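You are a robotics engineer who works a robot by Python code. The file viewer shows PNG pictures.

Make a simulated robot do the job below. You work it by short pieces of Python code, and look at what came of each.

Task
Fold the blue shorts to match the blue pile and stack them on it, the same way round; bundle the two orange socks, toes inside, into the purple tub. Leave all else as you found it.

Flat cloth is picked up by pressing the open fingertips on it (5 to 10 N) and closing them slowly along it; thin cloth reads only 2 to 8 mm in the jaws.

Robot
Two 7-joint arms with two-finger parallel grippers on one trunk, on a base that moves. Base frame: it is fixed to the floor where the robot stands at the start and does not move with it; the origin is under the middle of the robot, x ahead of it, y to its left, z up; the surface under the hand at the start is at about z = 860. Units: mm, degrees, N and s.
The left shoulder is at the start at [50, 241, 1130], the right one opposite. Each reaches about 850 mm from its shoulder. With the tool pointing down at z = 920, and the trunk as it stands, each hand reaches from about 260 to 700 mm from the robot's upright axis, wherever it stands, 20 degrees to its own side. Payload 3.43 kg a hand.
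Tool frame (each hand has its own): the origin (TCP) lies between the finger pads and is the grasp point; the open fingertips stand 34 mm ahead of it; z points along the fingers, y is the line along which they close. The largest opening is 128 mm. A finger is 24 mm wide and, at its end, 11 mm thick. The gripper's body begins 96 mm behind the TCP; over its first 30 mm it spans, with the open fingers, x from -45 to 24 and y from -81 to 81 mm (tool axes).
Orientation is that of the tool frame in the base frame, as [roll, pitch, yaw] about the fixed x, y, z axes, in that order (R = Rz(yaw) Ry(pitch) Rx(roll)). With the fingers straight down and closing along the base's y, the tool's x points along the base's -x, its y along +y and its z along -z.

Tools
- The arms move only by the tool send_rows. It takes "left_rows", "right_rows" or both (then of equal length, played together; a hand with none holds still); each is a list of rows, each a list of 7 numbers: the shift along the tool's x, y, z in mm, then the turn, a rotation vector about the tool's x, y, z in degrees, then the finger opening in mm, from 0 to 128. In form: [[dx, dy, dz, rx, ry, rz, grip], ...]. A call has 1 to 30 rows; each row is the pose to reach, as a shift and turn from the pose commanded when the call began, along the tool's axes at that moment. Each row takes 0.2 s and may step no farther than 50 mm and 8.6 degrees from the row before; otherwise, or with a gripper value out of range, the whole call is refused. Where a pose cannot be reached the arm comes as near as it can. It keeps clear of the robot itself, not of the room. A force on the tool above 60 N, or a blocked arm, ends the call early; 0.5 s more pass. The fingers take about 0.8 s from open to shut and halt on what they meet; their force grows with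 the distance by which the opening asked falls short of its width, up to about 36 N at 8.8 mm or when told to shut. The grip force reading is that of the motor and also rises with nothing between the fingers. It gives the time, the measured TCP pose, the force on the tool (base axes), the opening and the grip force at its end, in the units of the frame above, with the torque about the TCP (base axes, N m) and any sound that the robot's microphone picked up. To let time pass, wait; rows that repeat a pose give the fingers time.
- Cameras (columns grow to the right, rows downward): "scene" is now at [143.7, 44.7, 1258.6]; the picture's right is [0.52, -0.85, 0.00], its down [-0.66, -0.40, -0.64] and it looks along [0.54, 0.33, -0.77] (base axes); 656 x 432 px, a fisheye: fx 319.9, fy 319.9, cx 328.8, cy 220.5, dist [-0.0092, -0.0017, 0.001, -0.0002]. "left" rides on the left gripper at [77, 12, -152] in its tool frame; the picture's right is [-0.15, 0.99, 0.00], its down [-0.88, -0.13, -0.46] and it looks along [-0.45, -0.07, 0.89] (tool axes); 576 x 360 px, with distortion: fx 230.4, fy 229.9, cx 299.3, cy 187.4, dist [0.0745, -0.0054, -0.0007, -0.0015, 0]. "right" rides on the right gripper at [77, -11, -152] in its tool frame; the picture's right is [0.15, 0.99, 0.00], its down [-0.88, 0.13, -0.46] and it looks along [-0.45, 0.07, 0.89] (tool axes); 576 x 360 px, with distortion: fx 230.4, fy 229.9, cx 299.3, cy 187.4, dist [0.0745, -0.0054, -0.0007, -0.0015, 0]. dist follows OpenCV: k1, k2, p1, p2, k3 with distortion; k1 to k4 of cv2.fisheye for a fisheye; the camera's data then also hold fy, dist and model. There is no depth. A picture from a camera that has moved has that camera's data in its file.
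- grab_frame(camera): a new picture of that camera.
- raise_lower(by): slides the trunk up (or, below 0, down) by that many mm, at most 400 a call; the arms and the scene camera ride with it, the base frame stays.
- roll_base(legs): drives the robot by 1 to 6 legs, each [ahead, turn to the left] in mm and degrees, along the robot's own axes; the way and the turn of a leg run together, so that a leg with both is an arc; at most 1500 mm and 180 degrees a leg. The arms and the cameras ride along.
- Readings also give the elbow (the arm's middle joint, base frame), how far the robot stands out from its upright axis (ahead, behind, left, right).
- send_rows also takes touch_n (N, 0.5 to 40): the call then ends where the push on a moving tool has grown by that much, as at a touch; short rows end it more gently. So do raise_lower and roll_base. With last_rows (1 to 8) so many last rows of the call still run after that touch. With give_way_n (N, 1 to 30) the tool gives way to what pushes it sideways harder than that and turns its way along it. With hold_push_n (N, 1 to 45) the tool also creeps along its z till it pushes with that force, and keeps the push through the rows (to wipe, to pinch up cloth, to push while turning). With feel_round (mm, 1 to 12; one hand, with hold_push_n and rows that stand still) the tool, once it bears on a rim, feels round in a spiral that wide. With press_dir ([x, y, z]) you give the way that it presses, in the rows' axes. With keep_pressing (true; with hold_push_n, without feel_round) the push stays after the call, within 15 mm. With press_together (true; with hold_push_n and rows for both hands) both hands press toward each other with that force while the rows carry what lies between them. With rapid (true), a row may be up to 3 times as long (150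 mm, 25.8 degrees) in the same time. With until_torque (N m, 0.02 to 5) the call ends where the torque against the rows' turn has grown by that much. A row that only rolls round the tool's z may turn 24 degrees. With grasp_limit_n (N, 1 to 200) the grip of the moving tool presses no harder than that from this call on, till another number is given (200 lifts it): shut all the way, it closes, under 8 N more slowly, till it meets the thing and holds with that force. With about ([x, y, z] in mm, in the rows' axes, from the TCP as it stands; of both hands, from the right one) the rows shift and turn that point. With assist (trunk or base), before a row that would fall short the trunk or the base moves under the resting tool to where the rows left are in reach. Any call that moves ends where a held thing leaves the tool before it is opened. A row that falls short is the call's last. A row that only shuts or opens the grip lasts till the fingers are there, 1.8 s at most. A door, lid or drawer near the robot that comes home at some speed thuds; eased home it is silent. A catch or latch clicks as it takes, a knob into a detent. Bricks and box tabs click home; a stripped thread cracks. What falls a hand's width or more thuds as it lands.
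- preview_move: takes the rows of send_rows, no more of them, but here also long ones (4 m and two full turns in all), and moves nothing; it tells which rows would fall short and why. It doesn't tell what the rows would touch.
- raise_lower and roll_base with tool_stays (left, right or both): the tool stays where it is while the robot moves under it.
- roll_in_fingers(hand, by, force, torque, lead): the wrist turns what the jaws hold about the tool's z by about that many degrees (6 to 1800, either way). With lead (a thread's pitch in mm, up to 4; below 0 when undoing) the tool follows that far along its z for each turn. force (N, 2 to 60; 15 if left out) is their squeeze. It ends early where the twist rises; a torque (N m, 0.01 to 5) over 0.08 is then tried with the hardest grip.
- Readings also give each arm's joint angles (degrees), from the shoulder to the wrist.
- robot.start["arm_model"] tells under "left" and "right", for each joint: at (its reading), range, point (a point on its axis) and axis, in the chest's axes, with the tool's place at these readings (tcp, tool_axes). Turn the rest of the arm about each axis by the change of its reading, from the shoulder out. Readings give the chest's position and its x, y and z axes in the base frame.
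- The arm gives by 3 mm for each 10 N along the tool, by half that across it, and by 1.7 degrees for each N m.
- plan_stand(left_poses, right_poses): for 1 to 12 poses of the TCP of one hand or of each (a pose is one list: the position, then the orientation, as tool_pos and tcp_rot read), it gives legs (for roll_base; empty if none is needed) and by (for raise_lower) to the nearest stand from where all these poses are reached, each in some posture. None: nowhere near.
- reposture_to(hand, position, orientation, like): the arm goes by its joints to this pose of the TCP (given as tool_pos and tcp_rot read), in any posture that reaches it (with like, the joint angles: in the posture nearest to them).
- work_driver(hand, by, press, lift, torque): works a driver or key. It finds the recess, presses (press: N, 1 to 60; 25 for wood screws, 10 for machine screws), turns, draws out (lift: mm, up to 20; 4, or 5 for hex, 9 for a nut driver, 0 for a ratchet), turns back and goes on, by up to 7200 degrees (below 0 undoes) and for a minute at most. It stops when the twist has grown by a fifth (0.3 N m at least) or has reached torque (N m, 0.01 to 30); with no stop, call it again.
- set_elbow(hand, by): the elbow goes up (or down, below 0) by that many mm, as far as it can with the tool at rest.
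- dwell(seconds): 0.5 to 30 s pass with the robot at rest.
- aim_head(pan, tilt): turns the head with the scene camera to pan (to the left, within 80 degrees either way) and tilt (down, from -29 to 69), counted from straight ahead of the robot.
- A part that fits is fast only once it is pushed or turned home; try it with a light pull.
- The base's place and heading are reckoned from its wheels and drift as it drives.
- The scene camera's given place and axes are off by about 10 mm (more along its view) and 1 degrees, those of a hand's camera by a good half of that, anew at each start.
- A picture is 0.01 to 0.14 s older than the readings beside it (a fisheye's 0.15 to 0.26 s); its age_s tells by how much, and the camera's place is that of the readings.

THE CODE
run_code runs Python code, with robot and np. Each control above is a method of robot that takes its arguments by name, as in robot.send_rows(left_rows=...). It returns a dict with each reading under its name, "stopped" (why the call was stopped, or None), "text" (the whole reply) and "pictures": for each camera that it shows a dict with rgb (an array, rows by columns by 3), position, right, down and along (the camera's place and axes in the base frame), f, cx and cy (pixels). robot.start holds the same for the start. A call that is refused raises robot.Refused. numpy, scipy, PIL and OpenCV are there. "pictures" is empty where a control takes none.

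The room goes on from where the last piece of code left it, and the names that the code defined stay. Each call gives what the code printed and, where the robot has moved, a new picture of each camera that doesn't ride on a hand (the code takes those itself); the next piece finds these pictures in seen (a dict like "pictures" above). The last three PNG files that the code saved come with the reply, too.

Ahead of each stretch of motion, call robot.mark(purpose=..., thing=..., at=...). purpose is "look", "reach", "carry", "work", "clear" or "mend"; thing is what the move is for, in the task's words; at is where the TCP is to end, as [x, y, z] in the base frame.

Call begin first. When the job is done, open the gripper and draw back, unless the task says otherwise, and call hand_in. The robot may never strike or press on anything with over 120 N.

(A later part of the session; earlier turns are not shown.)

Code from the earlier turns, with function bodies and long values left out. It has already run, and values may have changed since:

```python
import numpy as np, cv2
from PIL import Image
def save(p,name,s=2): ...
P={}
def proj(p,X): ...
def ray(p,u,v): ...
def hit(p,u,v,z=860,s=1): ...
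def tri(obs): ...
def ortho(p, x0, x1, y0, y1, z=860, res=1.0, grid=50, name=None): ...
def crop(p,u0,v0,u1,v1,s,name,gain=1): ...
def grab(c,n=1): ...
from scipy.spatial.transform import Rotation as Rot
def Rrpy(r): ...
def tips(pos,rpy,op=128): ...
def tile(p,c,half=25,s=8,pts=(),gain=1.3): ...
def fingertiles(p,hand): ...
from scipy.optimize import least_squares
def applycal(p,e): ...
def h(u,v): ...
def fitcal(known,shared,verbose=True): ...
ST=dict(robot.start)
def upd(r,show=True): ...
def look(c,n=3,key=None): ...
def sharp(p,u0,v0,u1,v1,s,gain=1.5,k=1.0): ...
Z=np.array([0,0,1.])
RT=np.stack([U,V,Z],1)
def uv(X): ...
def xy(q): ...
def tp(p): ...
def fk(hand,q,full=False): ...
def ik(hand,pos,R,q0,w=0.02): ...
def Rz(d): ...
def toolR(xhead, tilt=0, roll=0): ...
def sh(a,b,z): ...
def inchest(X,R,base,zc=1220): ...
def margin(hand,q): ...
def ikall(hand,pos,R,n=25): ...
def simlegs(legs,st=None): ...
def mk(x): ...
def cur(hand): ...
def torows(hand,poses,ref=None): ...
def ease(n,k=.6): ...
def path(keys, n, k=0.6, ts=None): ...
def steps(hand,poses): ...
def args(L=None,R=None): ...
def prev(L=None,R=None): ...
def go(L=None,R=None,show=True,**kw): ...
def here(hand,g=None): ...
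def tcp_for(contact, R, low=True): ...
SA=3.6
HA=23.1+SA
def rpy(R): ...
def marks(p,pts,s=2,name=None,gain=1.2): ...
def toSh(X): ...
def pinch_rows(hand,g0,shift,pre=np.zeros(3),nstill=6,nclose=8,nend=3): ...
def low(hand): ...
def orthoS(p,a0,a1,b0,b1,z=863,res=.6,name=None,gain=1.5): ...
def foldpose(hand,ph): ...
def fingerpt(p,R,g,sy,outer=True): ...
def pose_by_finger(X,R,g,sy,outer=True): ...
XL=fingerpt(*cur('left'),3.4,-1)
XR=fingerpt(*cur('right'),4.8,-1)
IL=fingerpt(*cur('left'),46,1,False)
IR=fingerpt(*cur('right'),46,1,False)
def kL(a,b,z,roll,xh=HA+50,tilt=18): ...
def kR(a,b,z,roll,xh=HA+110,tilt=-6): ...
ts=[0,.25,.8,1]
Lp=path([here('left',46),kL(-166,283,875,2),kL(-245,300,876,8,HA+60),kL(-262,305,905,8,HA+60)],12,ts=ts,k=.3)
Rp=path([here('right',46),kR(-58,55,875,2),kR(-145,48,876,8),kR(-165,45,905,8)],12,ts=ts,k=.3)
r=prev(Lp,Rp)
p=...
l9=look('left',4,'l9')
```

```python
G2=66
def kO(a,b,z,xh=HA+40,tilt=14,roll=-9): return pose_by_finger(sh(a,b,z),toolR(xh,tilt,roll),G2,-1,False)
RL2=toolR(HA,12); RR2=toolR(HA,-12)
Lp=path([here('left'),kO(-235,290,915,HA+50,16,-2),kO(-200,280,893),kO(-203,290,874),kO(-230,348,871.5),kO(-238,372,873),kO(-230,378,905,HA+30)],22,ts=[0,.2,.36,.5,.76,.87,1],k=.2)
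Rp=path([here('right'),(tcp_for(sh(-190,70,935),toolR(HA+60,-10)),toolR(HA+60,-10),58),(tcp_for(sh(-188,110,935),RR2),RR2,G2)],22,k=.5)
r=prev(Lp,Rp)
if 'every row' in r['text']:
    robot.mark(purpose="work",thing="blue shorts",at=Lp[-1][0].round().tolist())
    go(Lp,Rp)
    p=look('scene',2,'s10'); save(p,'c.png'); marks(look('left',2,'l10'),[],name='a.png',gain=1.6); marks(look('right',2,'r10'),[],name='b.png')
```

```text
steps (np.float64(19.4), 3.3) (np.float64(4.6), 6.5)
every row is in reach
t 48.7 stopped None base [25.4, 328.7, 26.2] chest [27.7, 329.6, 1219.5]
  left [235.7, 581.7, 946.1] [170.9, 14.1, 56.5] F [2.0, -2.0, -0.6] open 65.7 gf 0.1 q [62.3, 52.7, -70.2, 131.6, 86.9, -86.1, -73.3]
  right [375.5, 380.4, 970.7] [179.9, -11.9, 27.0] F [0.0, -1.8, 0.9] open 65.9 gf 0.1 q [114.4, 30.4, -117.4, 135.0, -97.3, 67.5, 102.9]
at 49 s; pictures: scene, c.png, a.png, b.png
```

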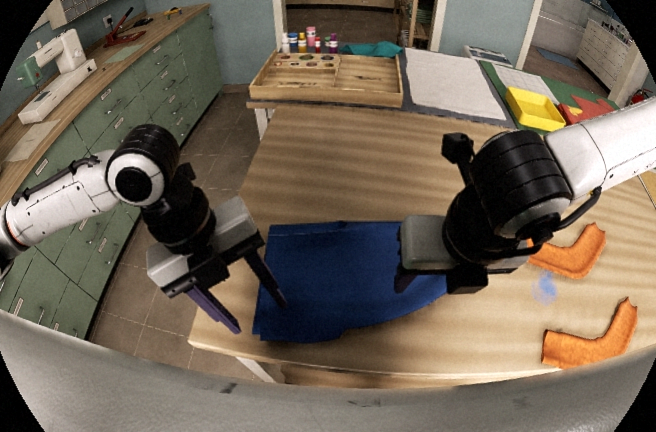

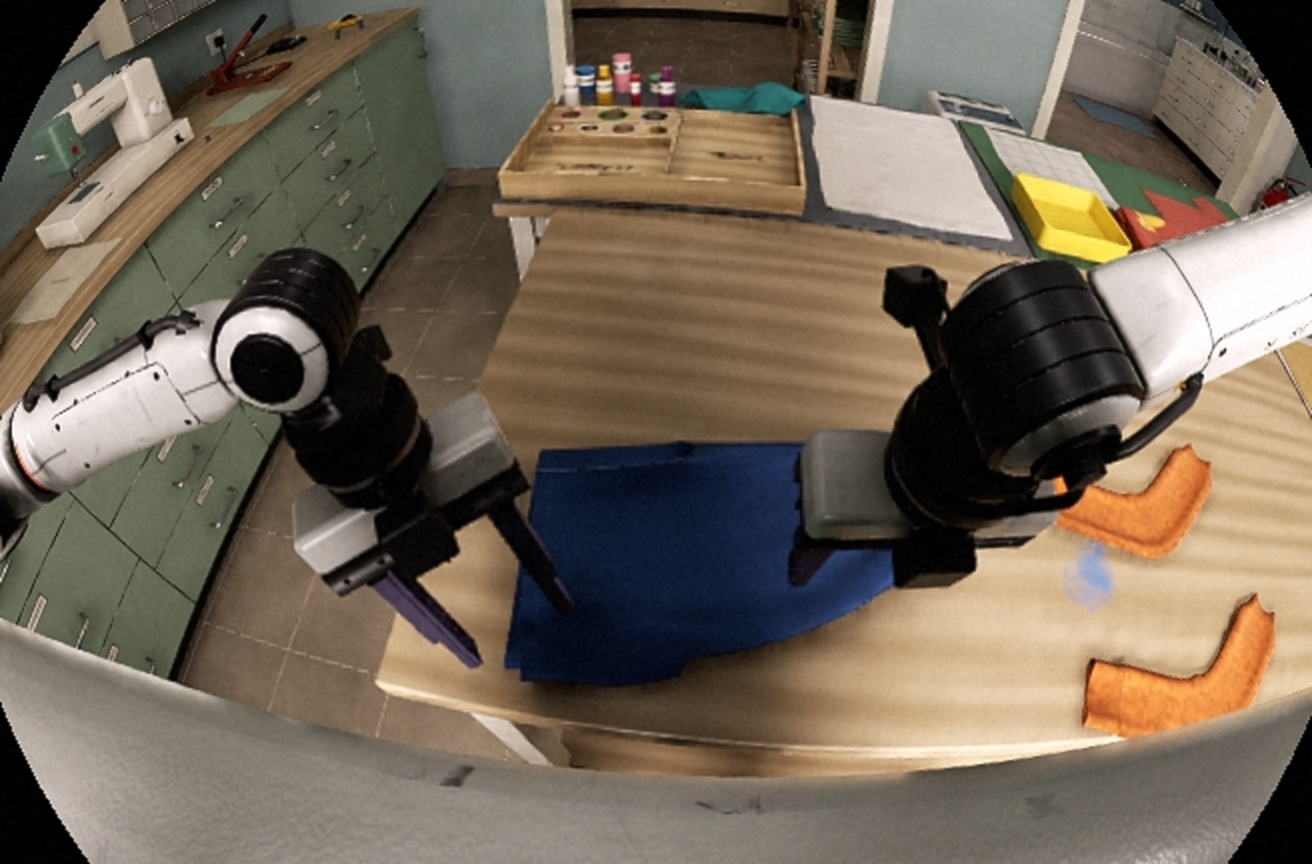

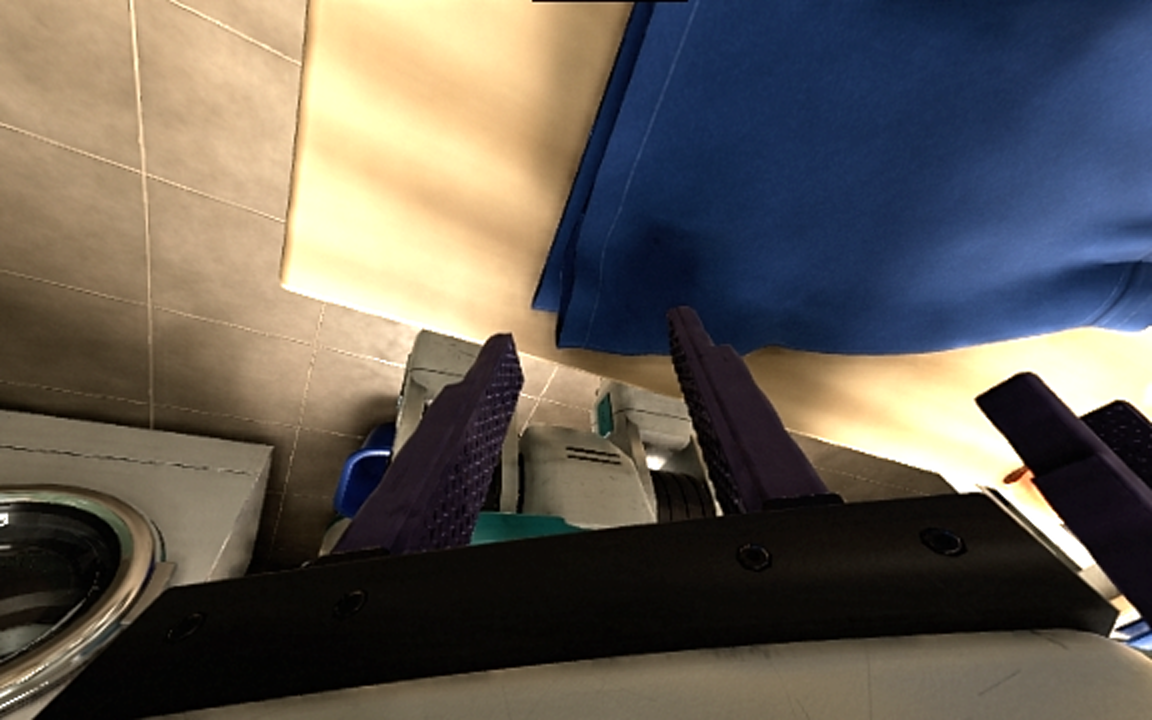

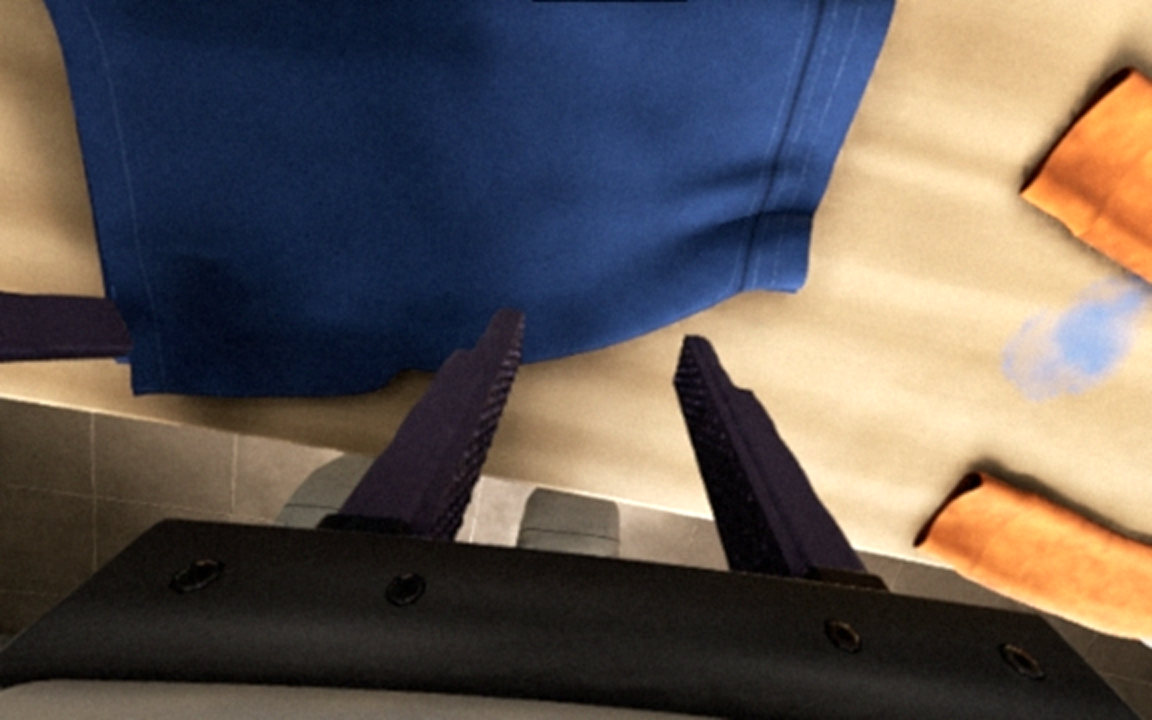

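```python
print('washer foot',[uv(hit(P['l10'],u,v,0,2)).round() for u,v in [(273,446),(0,410)]],[uv(hit(P['l9'],u,v,0,2)).round() for u,v in [(197,195),(0,30),(100,310)]])
print('blue basin',uv(hit(P['l10'],360,450,150,2)).round(),uv(hit(P['l9'],300,255,150,2)).round())
orthoS(P['r10'],-280,20,-40,400,z=868,res=.5,name='a.png',gain=1.5)
BF=203
CL=sh(-42,BF,874); CR=sh(-188,BF,874)
Lp=path([here('left'),(tcp_for(sh(-70,280,925),RL2),toolR(HA+10,13,-3),G2),(tcp_for(CL+Z*30,RL2),RL2,G2),(tcp_for(CL,RL2),RL2,G2)],12,ts=[0,.5,.8,1],k=.4)
Rp=path([here('right'),(tcp_for(sh(-188,160,925),RR2),RR2,G2),(tcp_for(CR+Z*30,RR2),RR2,G2),(tcp_for(CR,RR2),RR2,G2)],12,ts=[0,.5,.8,1],k=.4)
r=prev(Lp,Rp)
```

```text
washer foot [array([-723.,  707.,    0.]), array([-717., 1205.,    0.])] [array([-721.,  703.,    0.]), array([-667., 1041.,    0.]), array([-1395.,   715.,     0.])]
blue basin [-518.  497.  150.] [-512.  480.  150.]
steps (np.float64(35.9), 4.5) (np.float64(19.1), 0.1)
every row is in reach
at 49 s; pictures: scene, a.png
```

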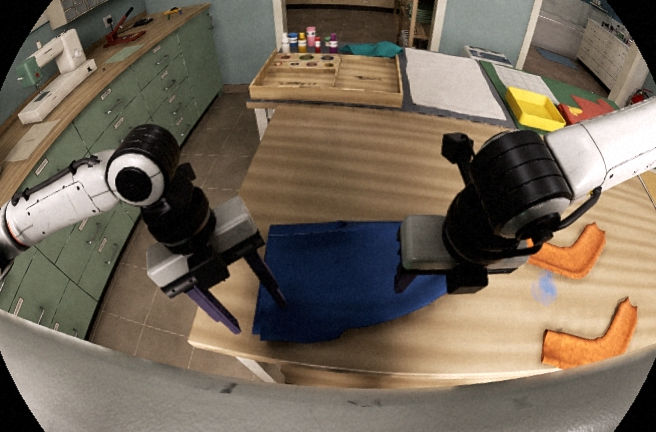

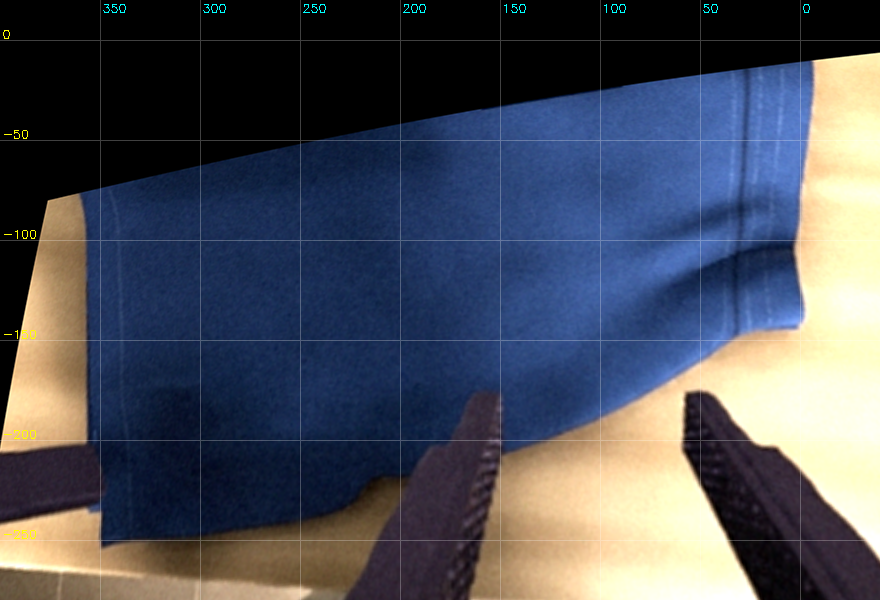

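```python
BF=200
CL=sh(-42,BF,874); CR=sh(-188,BF,874)
Lp=path([here('left'),(tcp_for(sh(-70,280,925),RL2),toolR(HA+10,13,-3),G2),(tcp_for(CL+Z*30,RL2),RL2,G2),(tcp_for(CL,RL2),RL2,G2)],12,ts=[0,.5,.8,1],k=.4)
Rp=path([here('right'),(tcp_for(sh(-188,160,925),RR2),RR2,G2),(tcp_for(CR+Z*30,RR2),RR2,G2),(tcp_for(CR,RR2),RR2,G2)],12,ts=[0,.5,.8,1],k=.4)
robot.mark(purpose="reach",thing="blue shorts",at=Lp[-1][0].round().tolist())
go(Lp,Rp)
save(look('scene',2),'c.png'); marks(look('left',2,'l11'),[],name='a.png',gain=1.6); marks(look('right',2,'r11'),[],name='b.png')
```

```text
t 51.6 stopped None base [25.4, 328.7, 26.2] chest [27.6, 329.5, 1219.2]
  left [456.2, 522.6, 909.0] [179.9, 12.0, 27.0] F [-0.3, 1.0, 1.1] open 65.7 gf 0.1 q [75.0, 2.1, -80.8, 63.1, 83.3, -96.5, -119.0]
  right [334.6, 461.0, 910.1] [180.0, -12.1, 26.7] F [-1.0, -0.8, 2.4] open 65.9 gf 0.1 q [104.0, 9.3, -117.7, 121.8, -103.6, 65.8, 114.5]
at 52 s; pictures: scene, c.png, a.png, b.png
```

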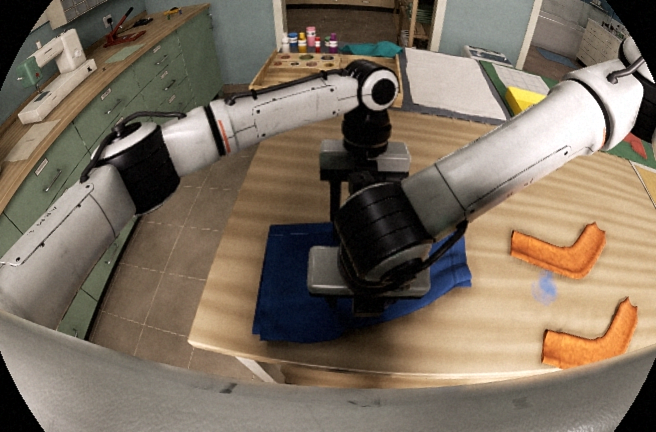

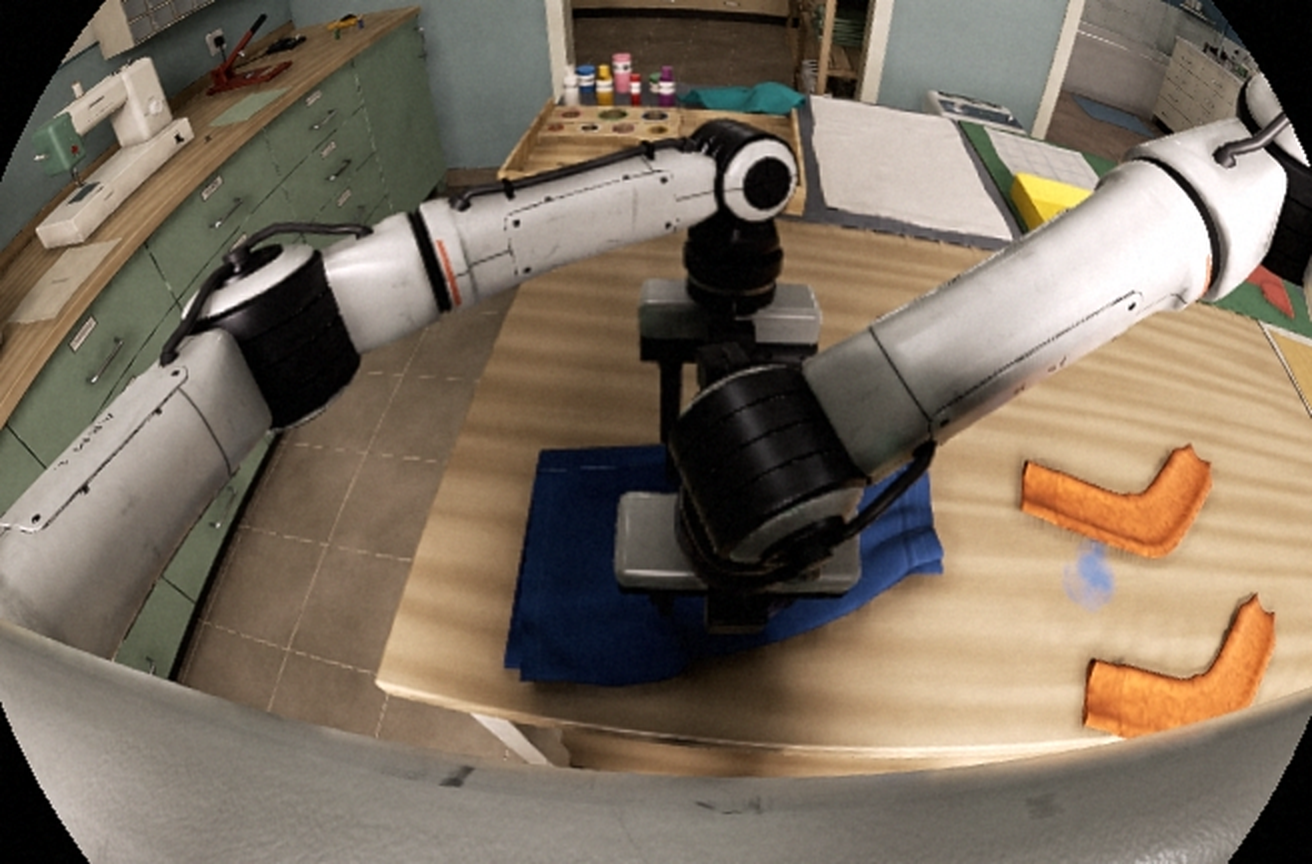

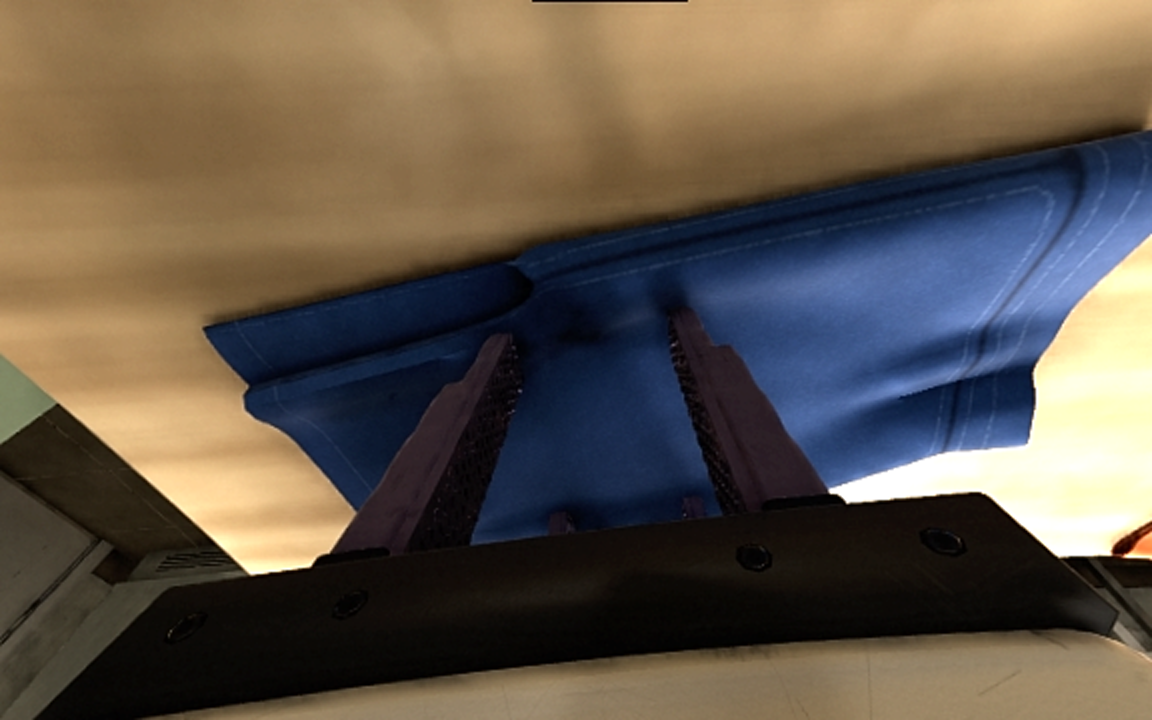

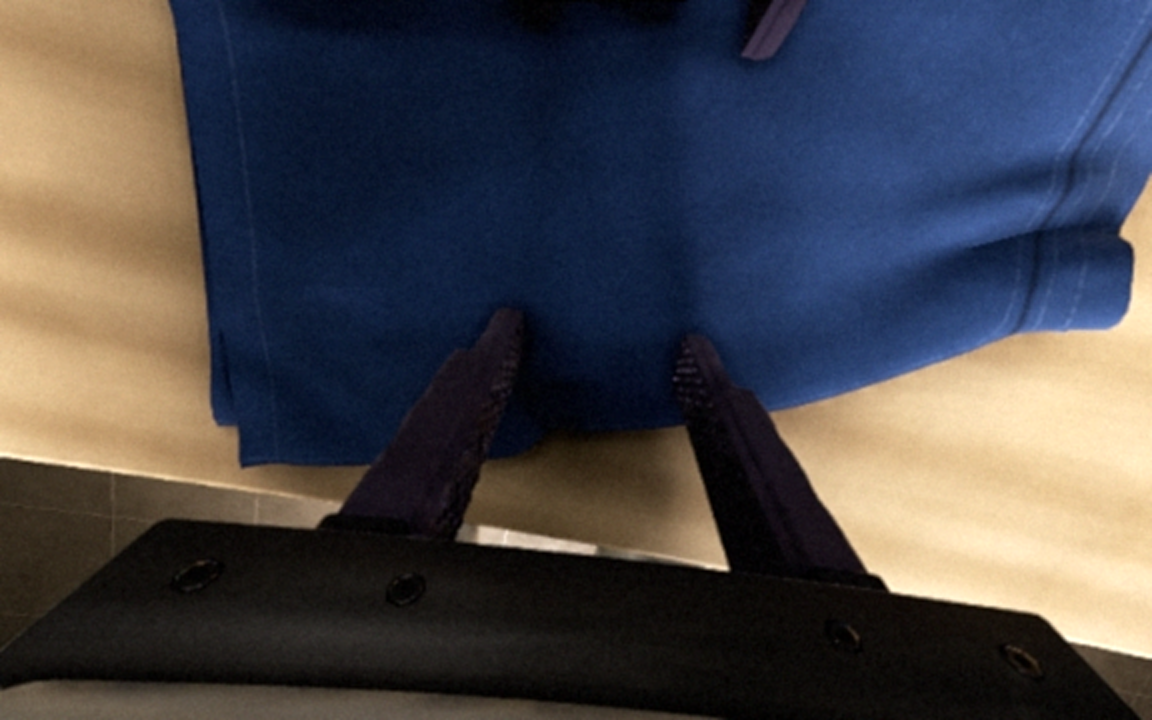

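```python
Adir=RT@Rz(SA)@np.array([1.,0,0]); Bdir=RT@Rz(SA)@np.array([0,1.,0])
Lp=pinch_rows('left',G2,np.zeros(3),pre=-4*Adir,nstill=7,nclose=10,nend=4); Rp=pinch_rows('right',G2,np.zeros(3),pre=-2*Adir,nstill=7,nclose=10,nend=4)
robot.mark(purpose="work",thing="blue shorts",at=(Lp[-1][0]-Z*9).round().tolist())
go(Lp,Rp,hold_push_n=9)
print(toSh(low('left')),toSh(low('right')))
save(look('scene',2),'c.png'); marks(look('left',2,'l12'),[],name='a.png',gain=1.6); marks(look('right',2,'r12'),[],name='b.png',gain=1.6)
```

```text
t 57.8 stopped None base [25.4, 328.7, 26.2] chest [26.7, 329.0, 1219.3]
  left [450.4, 518.3, 899.7] [179.7, 12.1, 26.5] F [0.8, 0.6, 10.3] open 8.5 gf 29.7 q [73.7, 2.4, -80.9, 64.2, 82.5, -95.9, -118.8]
  right [335.1, 461.7, 900.0] [-179.9, -12.3, 26.6] F [-0.6, -2.7, 8.3] open 8.1 gf 30.8 q [102.5, 9.0, -118.6, 121.0, -105.5, 65.5, 115.2]
[-49.8485787  199.15332984 863.9404029 ] [-187.37298541  200.65625386  864.22413643]
at 58 s; pictures: scene, c.png, a.png, b.png
```

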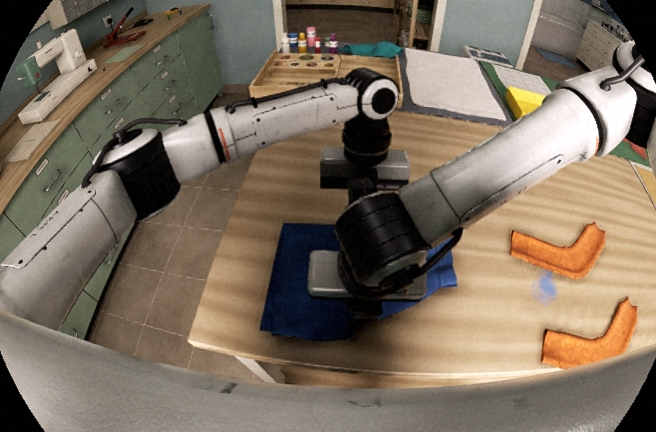

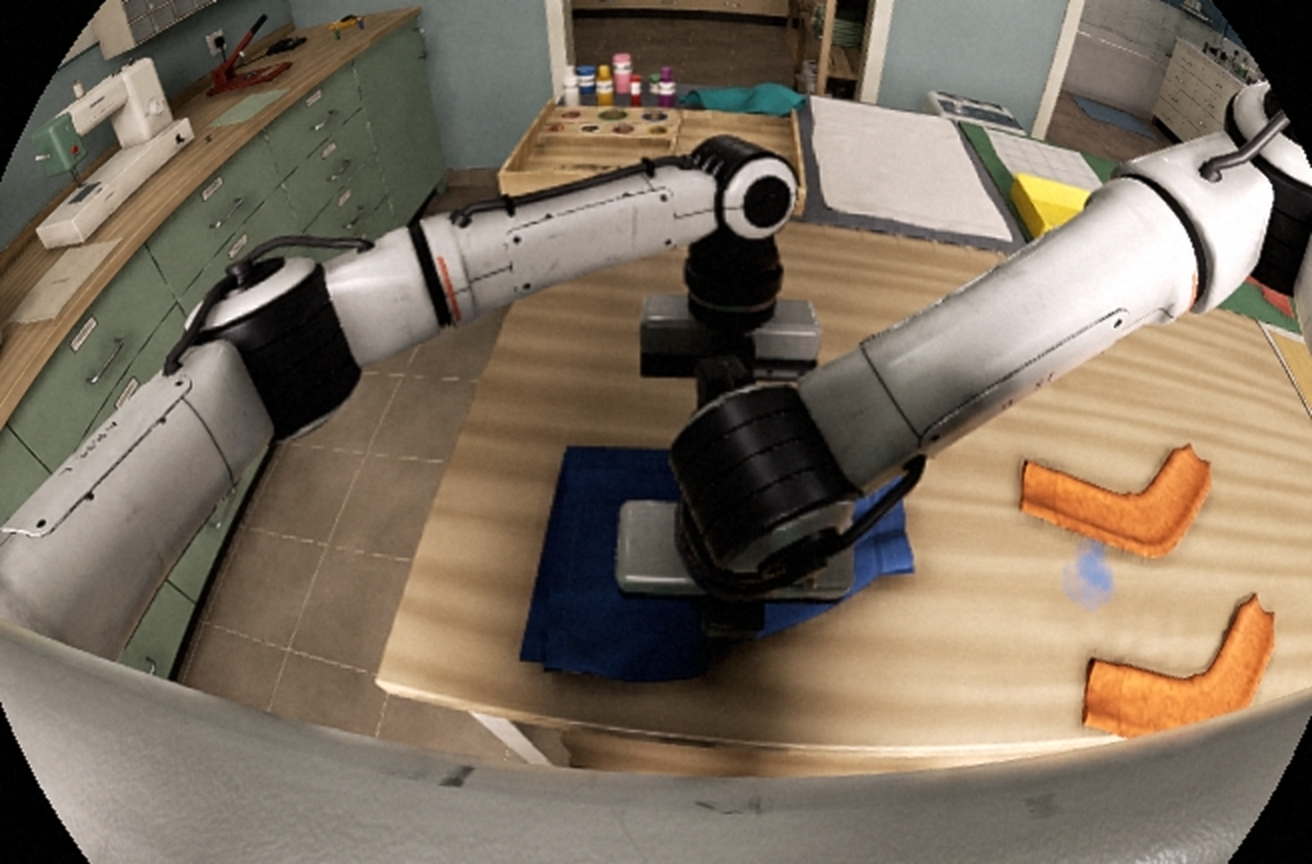

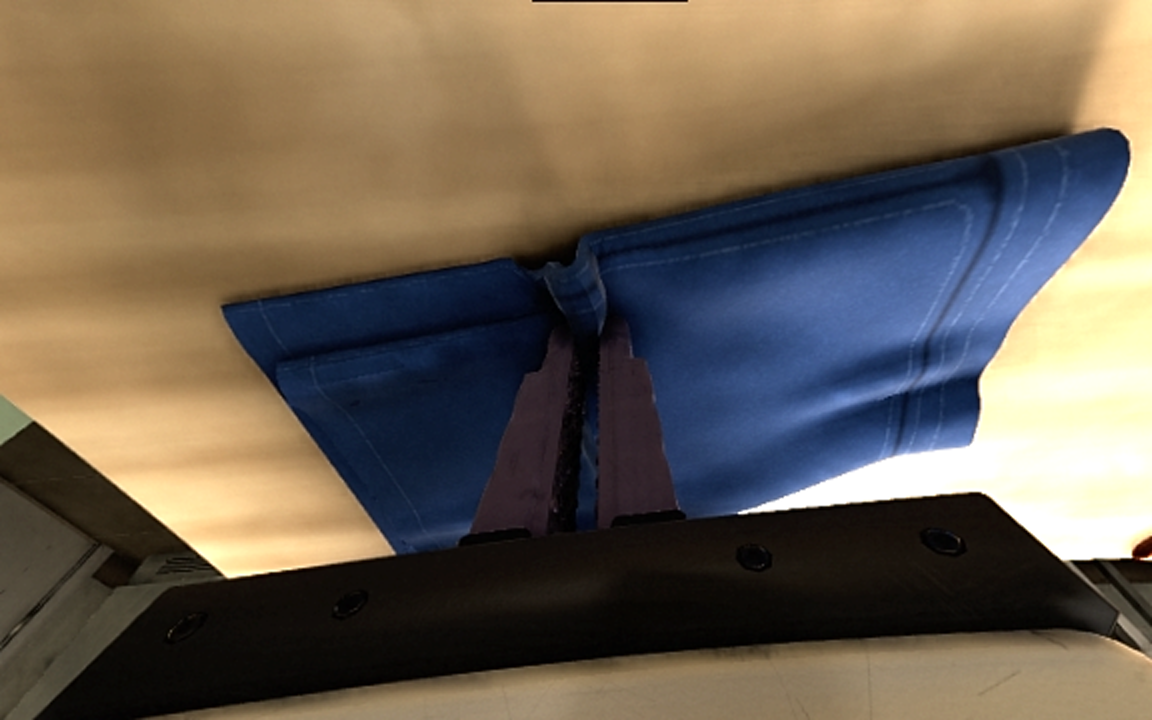

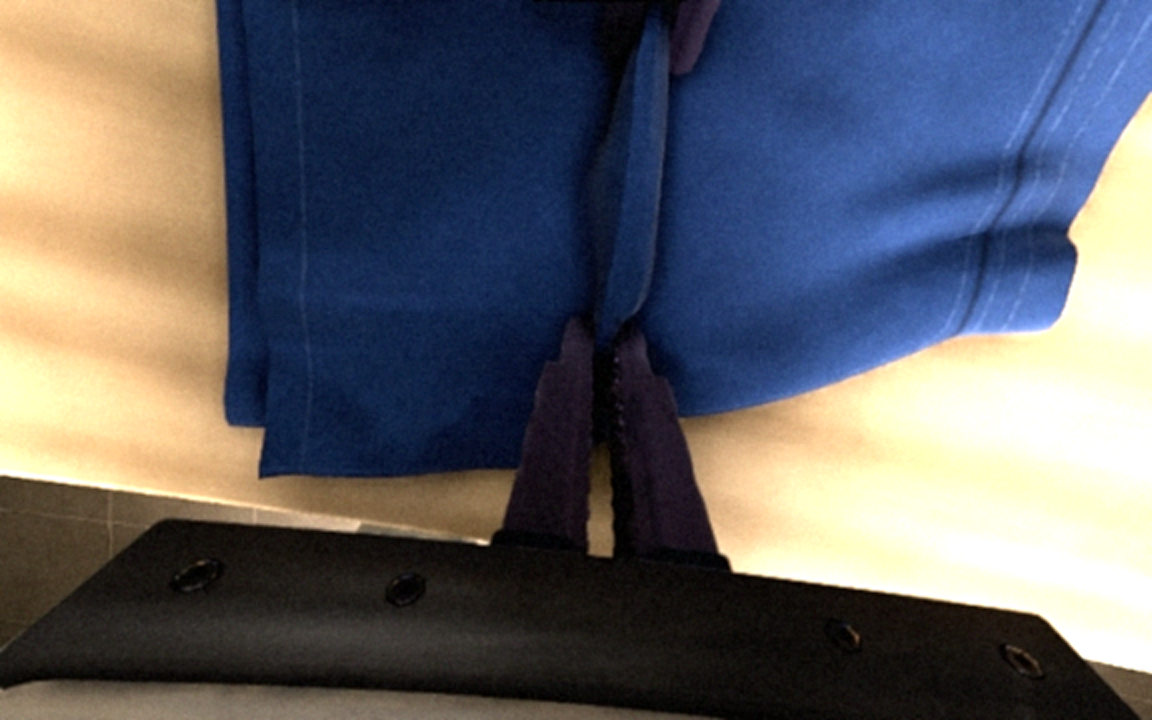

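```python
# the pair as one rigid thing: frame at the middle between the two fingertip contacts, axes a,b,z
M0=(low('left')+low('right'))/2; B0=RT@Rz(SA)
REL={hd:(B0.T@(cur(hd)[0]-M0),B0.T@cur(hd)[1]) for hd in('left','right')}
def pair(M,B,g=0): return [(M+B@REL[hd][0],B@REL[hd][1],g) for hd in('left','right')]
def pairpath(keys,n,k=.5,ts=None,g=0):
    q=path([(M,B,g) for M,B in keys],n,k,ts); o=[pair(M,B,gg) for M,B,gg in q]; return [x[0] for x in o],[x[1] for x in o]
M1=M0+Z*100+Adir*15
Lp,Rp=pairpath([(M0,B0),(M1,B0)],7,k=.7)
r=prev(Lp,Rp)
robot.mark(purpose="work",thing="blue shorts",at=Lp[-1][0].round().tolist())
go(Lp,Rp)
marks(look('left',2,'l13'),[],name='a.png',gain=1.6); marks(look('right',2,'r13'),[],name='b.png',gain=1.6)
```

```text
steps (np.float64(20.1), 0.0) (np.float64(20.1), 0.0)
every row is in reach
t 59.7 stopped None base [25.4, 328.7, 26.2] chest [27.7, 329.6, 1220.0]
  left [464.2, 526.0, 995.0] [179.9, 12.2, 26.6] F [0.8, -0.8, -2.4] open 8.5 gf 29.1 q [82.2, 0.9, -75.1, 61.9, 86.9, -105.1, -118.6]
  right [349.6, 468.5, 997.0] [-179.8, -12.1, 26.5] F [-0.3, -1.3, 0.2] open 7.8 gf 30.8 q [112.6, 14.4, -108.1, 121.2, -89.1, 71.3, 105.0]
at 60 s; pictures: scene, a.png, b.png
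```

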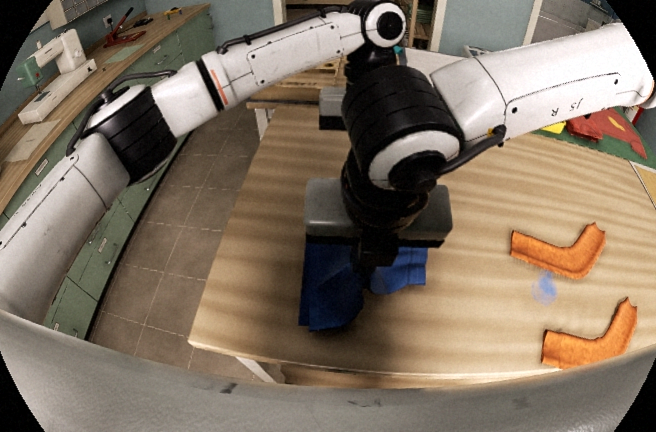

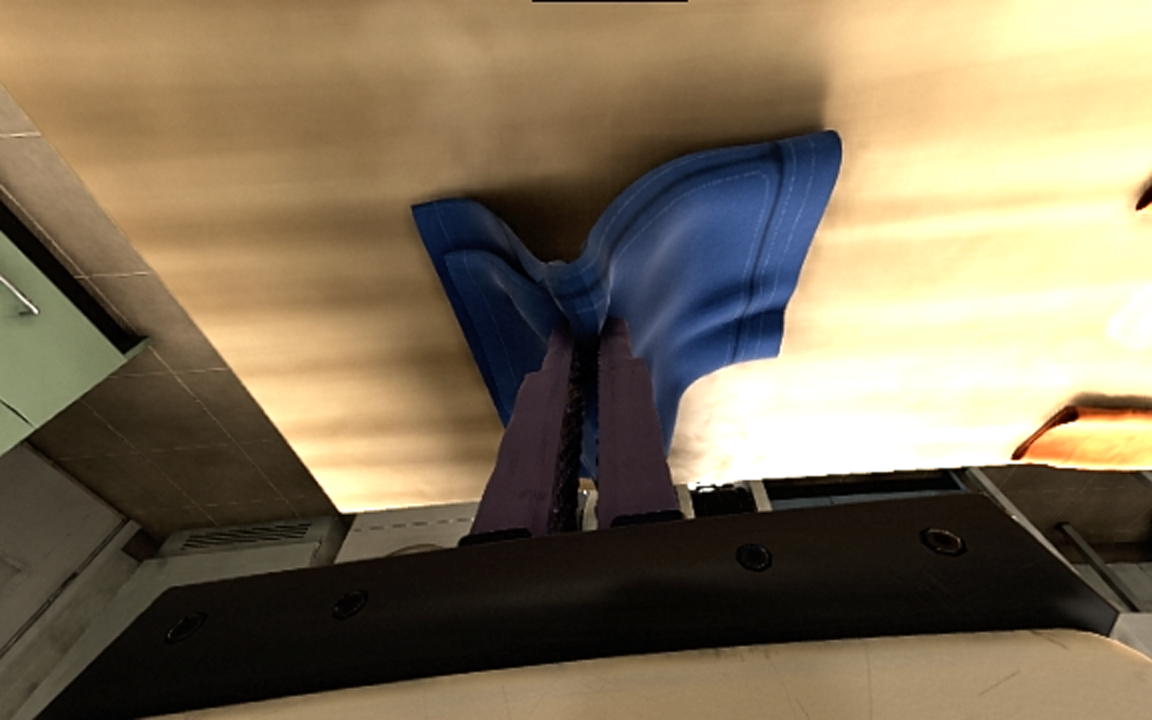

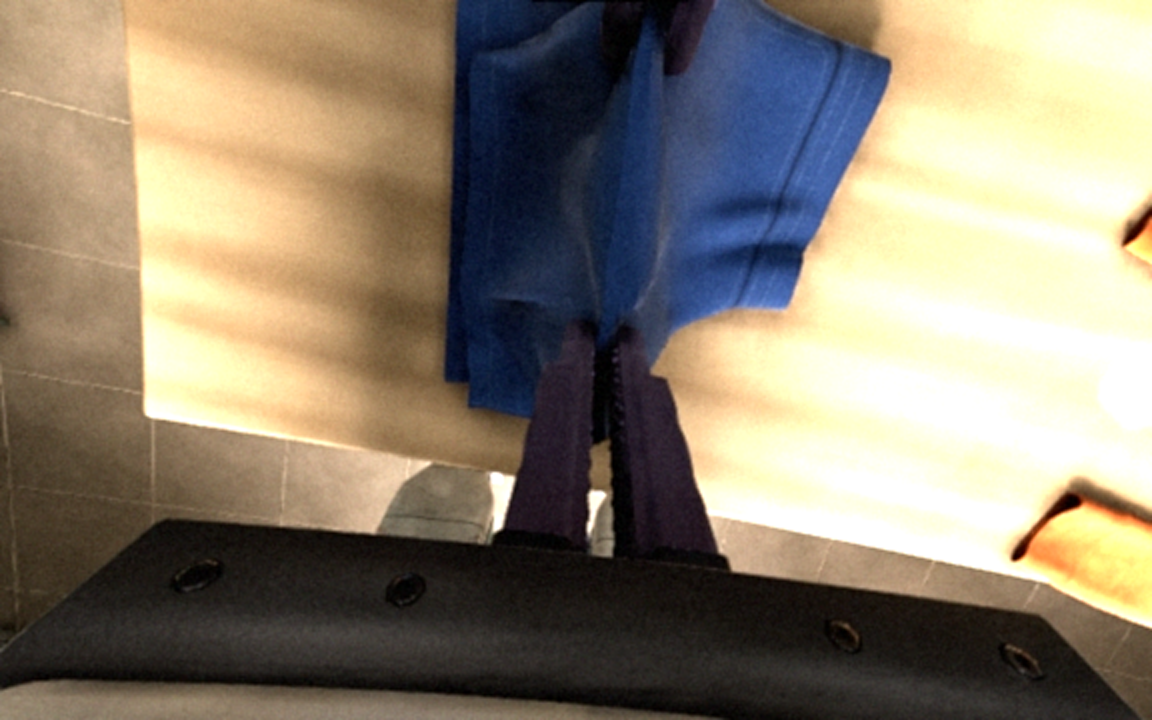

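```python
def Rx(d): return Rot.from_euler('x',d,degrees=True).as_matrix()
def rob(f,l,z):
    x,y,hd=ST['robot x, y, heading']; return np.array([x,y,0])+Rz(hd)@np.array([f,l,z])
hd0=ST['robot x, y, heading'][2]
M2=M0+Z*190+Adir*25; B2=Rz(hd0+18)
M3=rob(480,40,1100); B3=Rz(hd0+70)@Rx(-12)
Lp,Rp=pairpath([(M1,B0),(M2,B2),(M3,B3)],16,k=.5,ts=[0,.42,1])
r=prev(Lp,Rp)
if 'every row' in r['text']:
    robot.mark(purpose="carry",thing="blue shorts",at=Lp[-1][0].round().tolist())
    go(Lp,Rp)
    save(look('scene',2,'s14'),'c.png'); marks(look('left',2,'l14'),[],name='a.png',gain=1.6); marks(look('right',2,'r14'),[],name='b.png',gain=1.6)
```

```text
steps (np.float64(15.7), 7.4) (np.float64(15.4), 7.4)
every row is in reach
t 63.4 stopped None base [25.4, 328.7, 26.2] chest [27.8, 329.6, 1220.3]
  left [424.1, 638.8, 1135.3] [167.6, 11.6, 93.7] F [-0.7, -2.0, -0.3] open 7.6 gf 25.6 q [99.0, 35.1, -76.5, 94.4, 100.2, -91.0, -49.8]
  right [436.9, 512.6, 1133.7] [167.8, -12.0, 98.7] F [-0.8, -2.5, -0.1] open 6.7 gf 26.1 q [114.9, 22.4, -92.7, 103.0, -80.0, 81.6, 10.1]
at 65 s; pictures: scene, c.png, a.png, b.png
```

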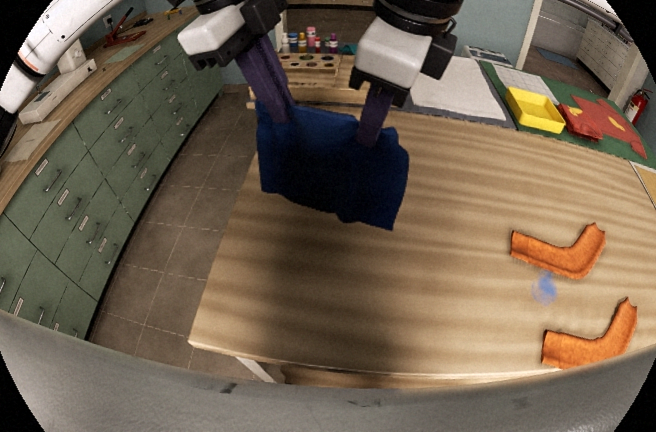

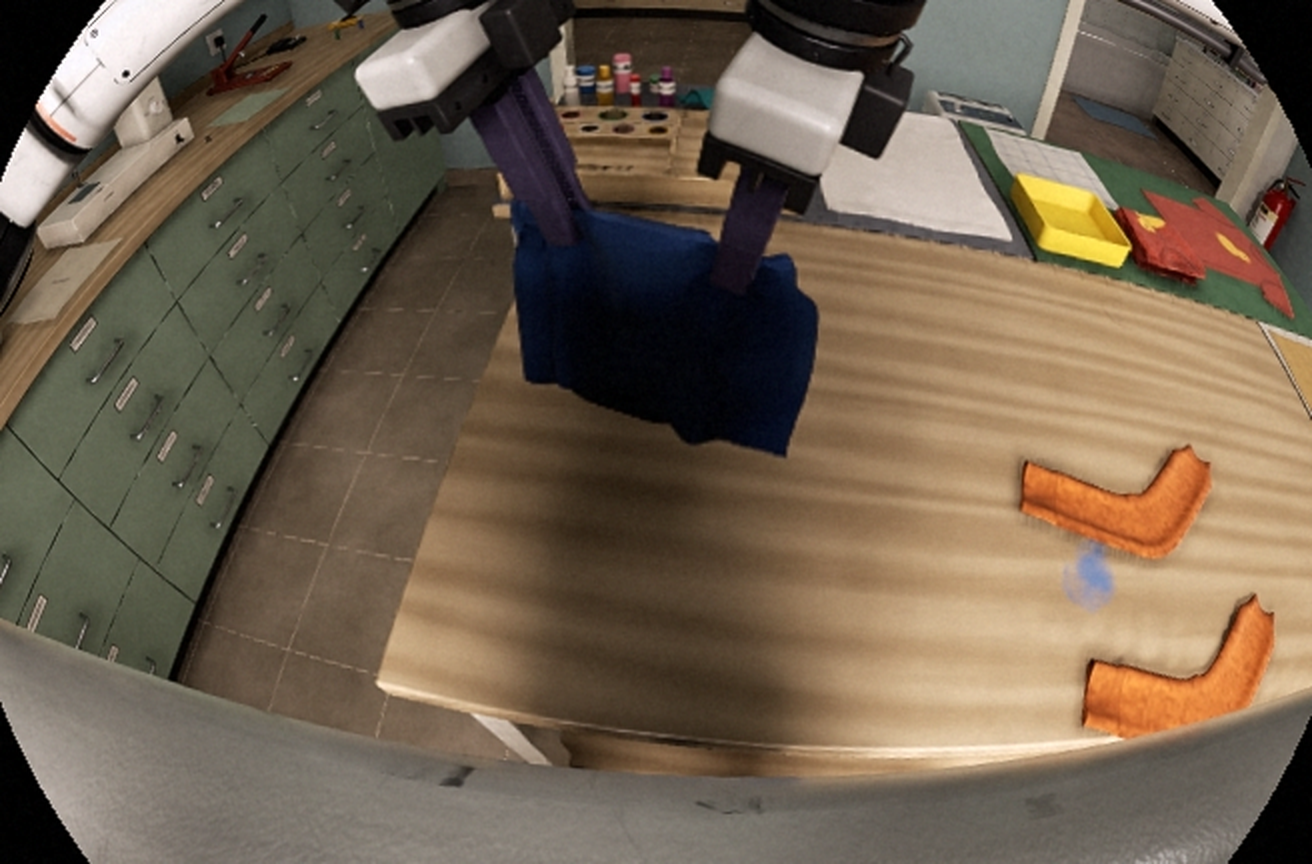

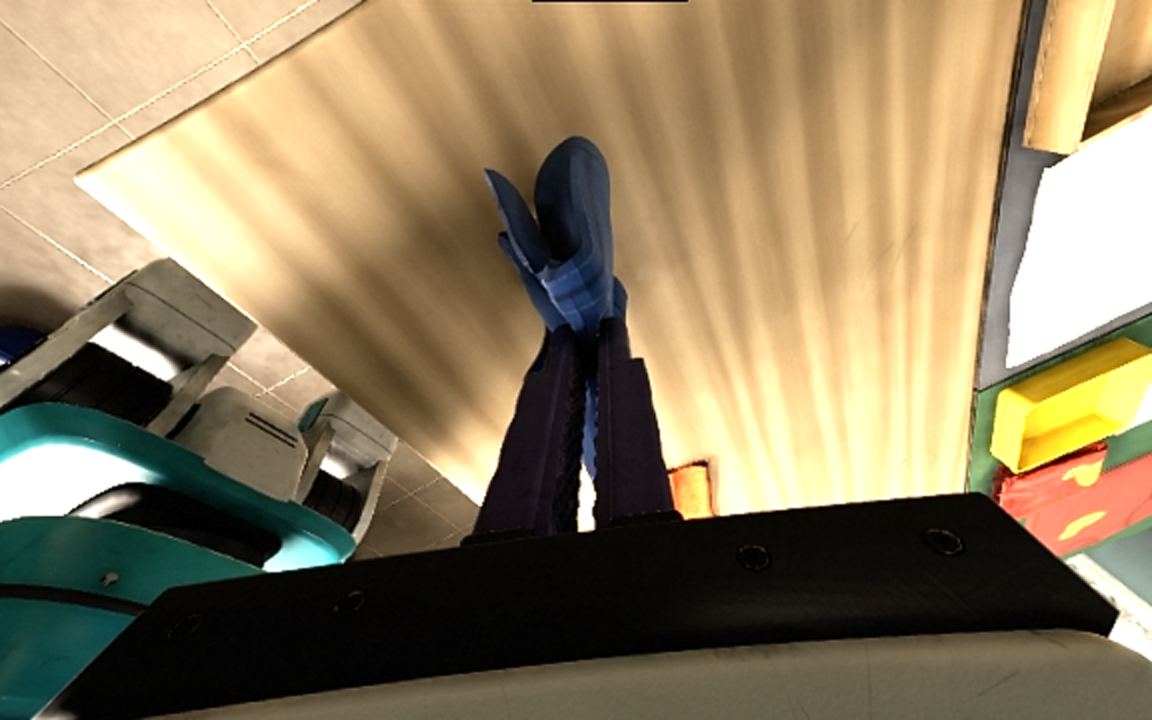

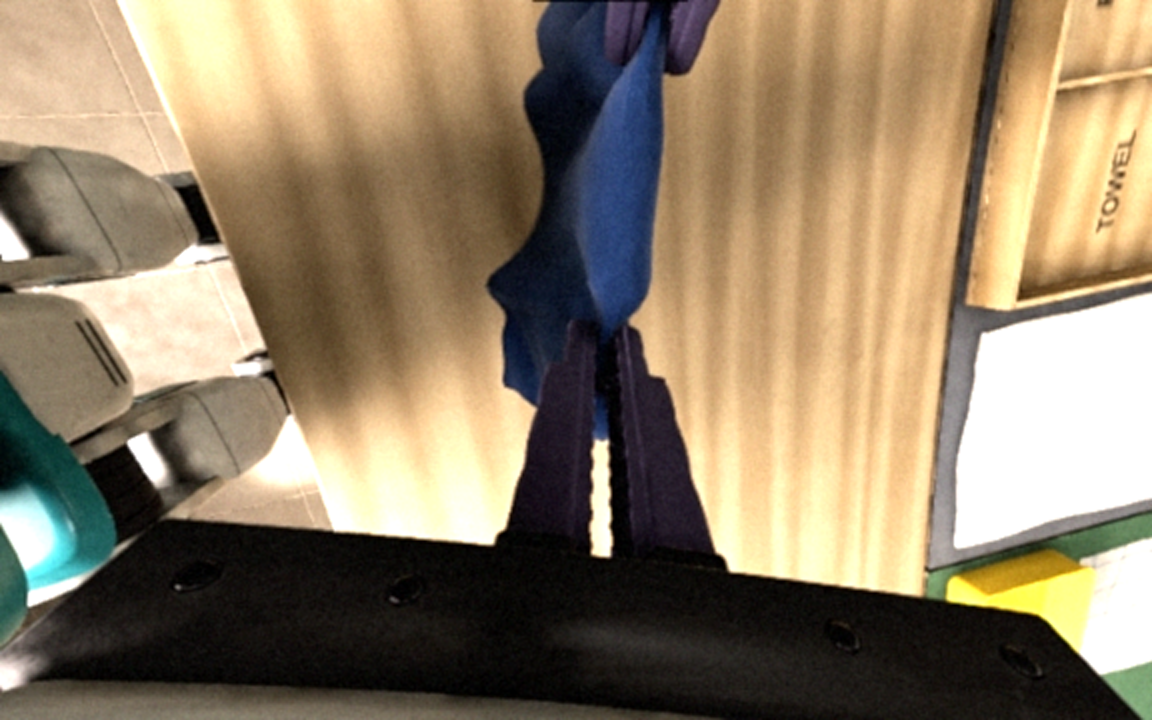

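```python
b=xy([50,-300,0]); goal=np.array([b[0],b[1],23.1-70])
hd0=ST['robot x, y, heading'][2]
def mk(x): 
    t2=goal[2]-hd0+50-x[0]
    return [[-140,-50],[0,float(x[0])],[float(x[1]),float(t2)]]
s=least_squares(lambda x:(simlegs(mk(x))-goal)[:2],[-50,600]); legs=np.round(mk(s.x),1).tolist(); print(legs)
for i in (1,2,3):
    q=simlegs(legs[:i]); print(uv([q[0],q[1],0]).round(),q[2]-23.1)
robot.mark(purpose="carry",thing="blue shorts",at=xy([320,-735,1135]).round().tolist())
r=upd(robot.roll_base(legs=legs))
save(look('scene',4,'s15'),'c.png'); marks(look('left',2,'l15'),[],name='a.png',gain=1.3); marks(look('right',3,'r15'),[],name='b.png',gain=1.3)
```

```text
[[-140.0, -50.0], [0.0, -58.9], [654.0, 35.8]]
[ 27. 343.   0.] -46.900000000000006
[ 27. 343.   0.] -105.80000000000001
[  50. -300.    0.] -70.0
t 72.9 stopped None base [168.8, -237.1, -45.4] chest [168.9, -237.2, 1220.3]
  left [586.3, -515.5, 1134.3] [167.1, 11.8, 21.6] F [0.2, -2.0, -1.4] open 7.4 gf 25.7 q [98.6, 35.7, -76.2, 95.2, 100.0, -90.6, -49.8]
  right [470.2, -568.8, 1133.1] [167.8, -12.0, 27.1] F [-1.7, 0.0, 1.5] open 6.3 gf 24.6 q [114.8, 22.7, -92.7, 103.2, -80.1, 81.6, 10.0]
at 74 s; pictures: scene, c.png, a.png, b.png
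```

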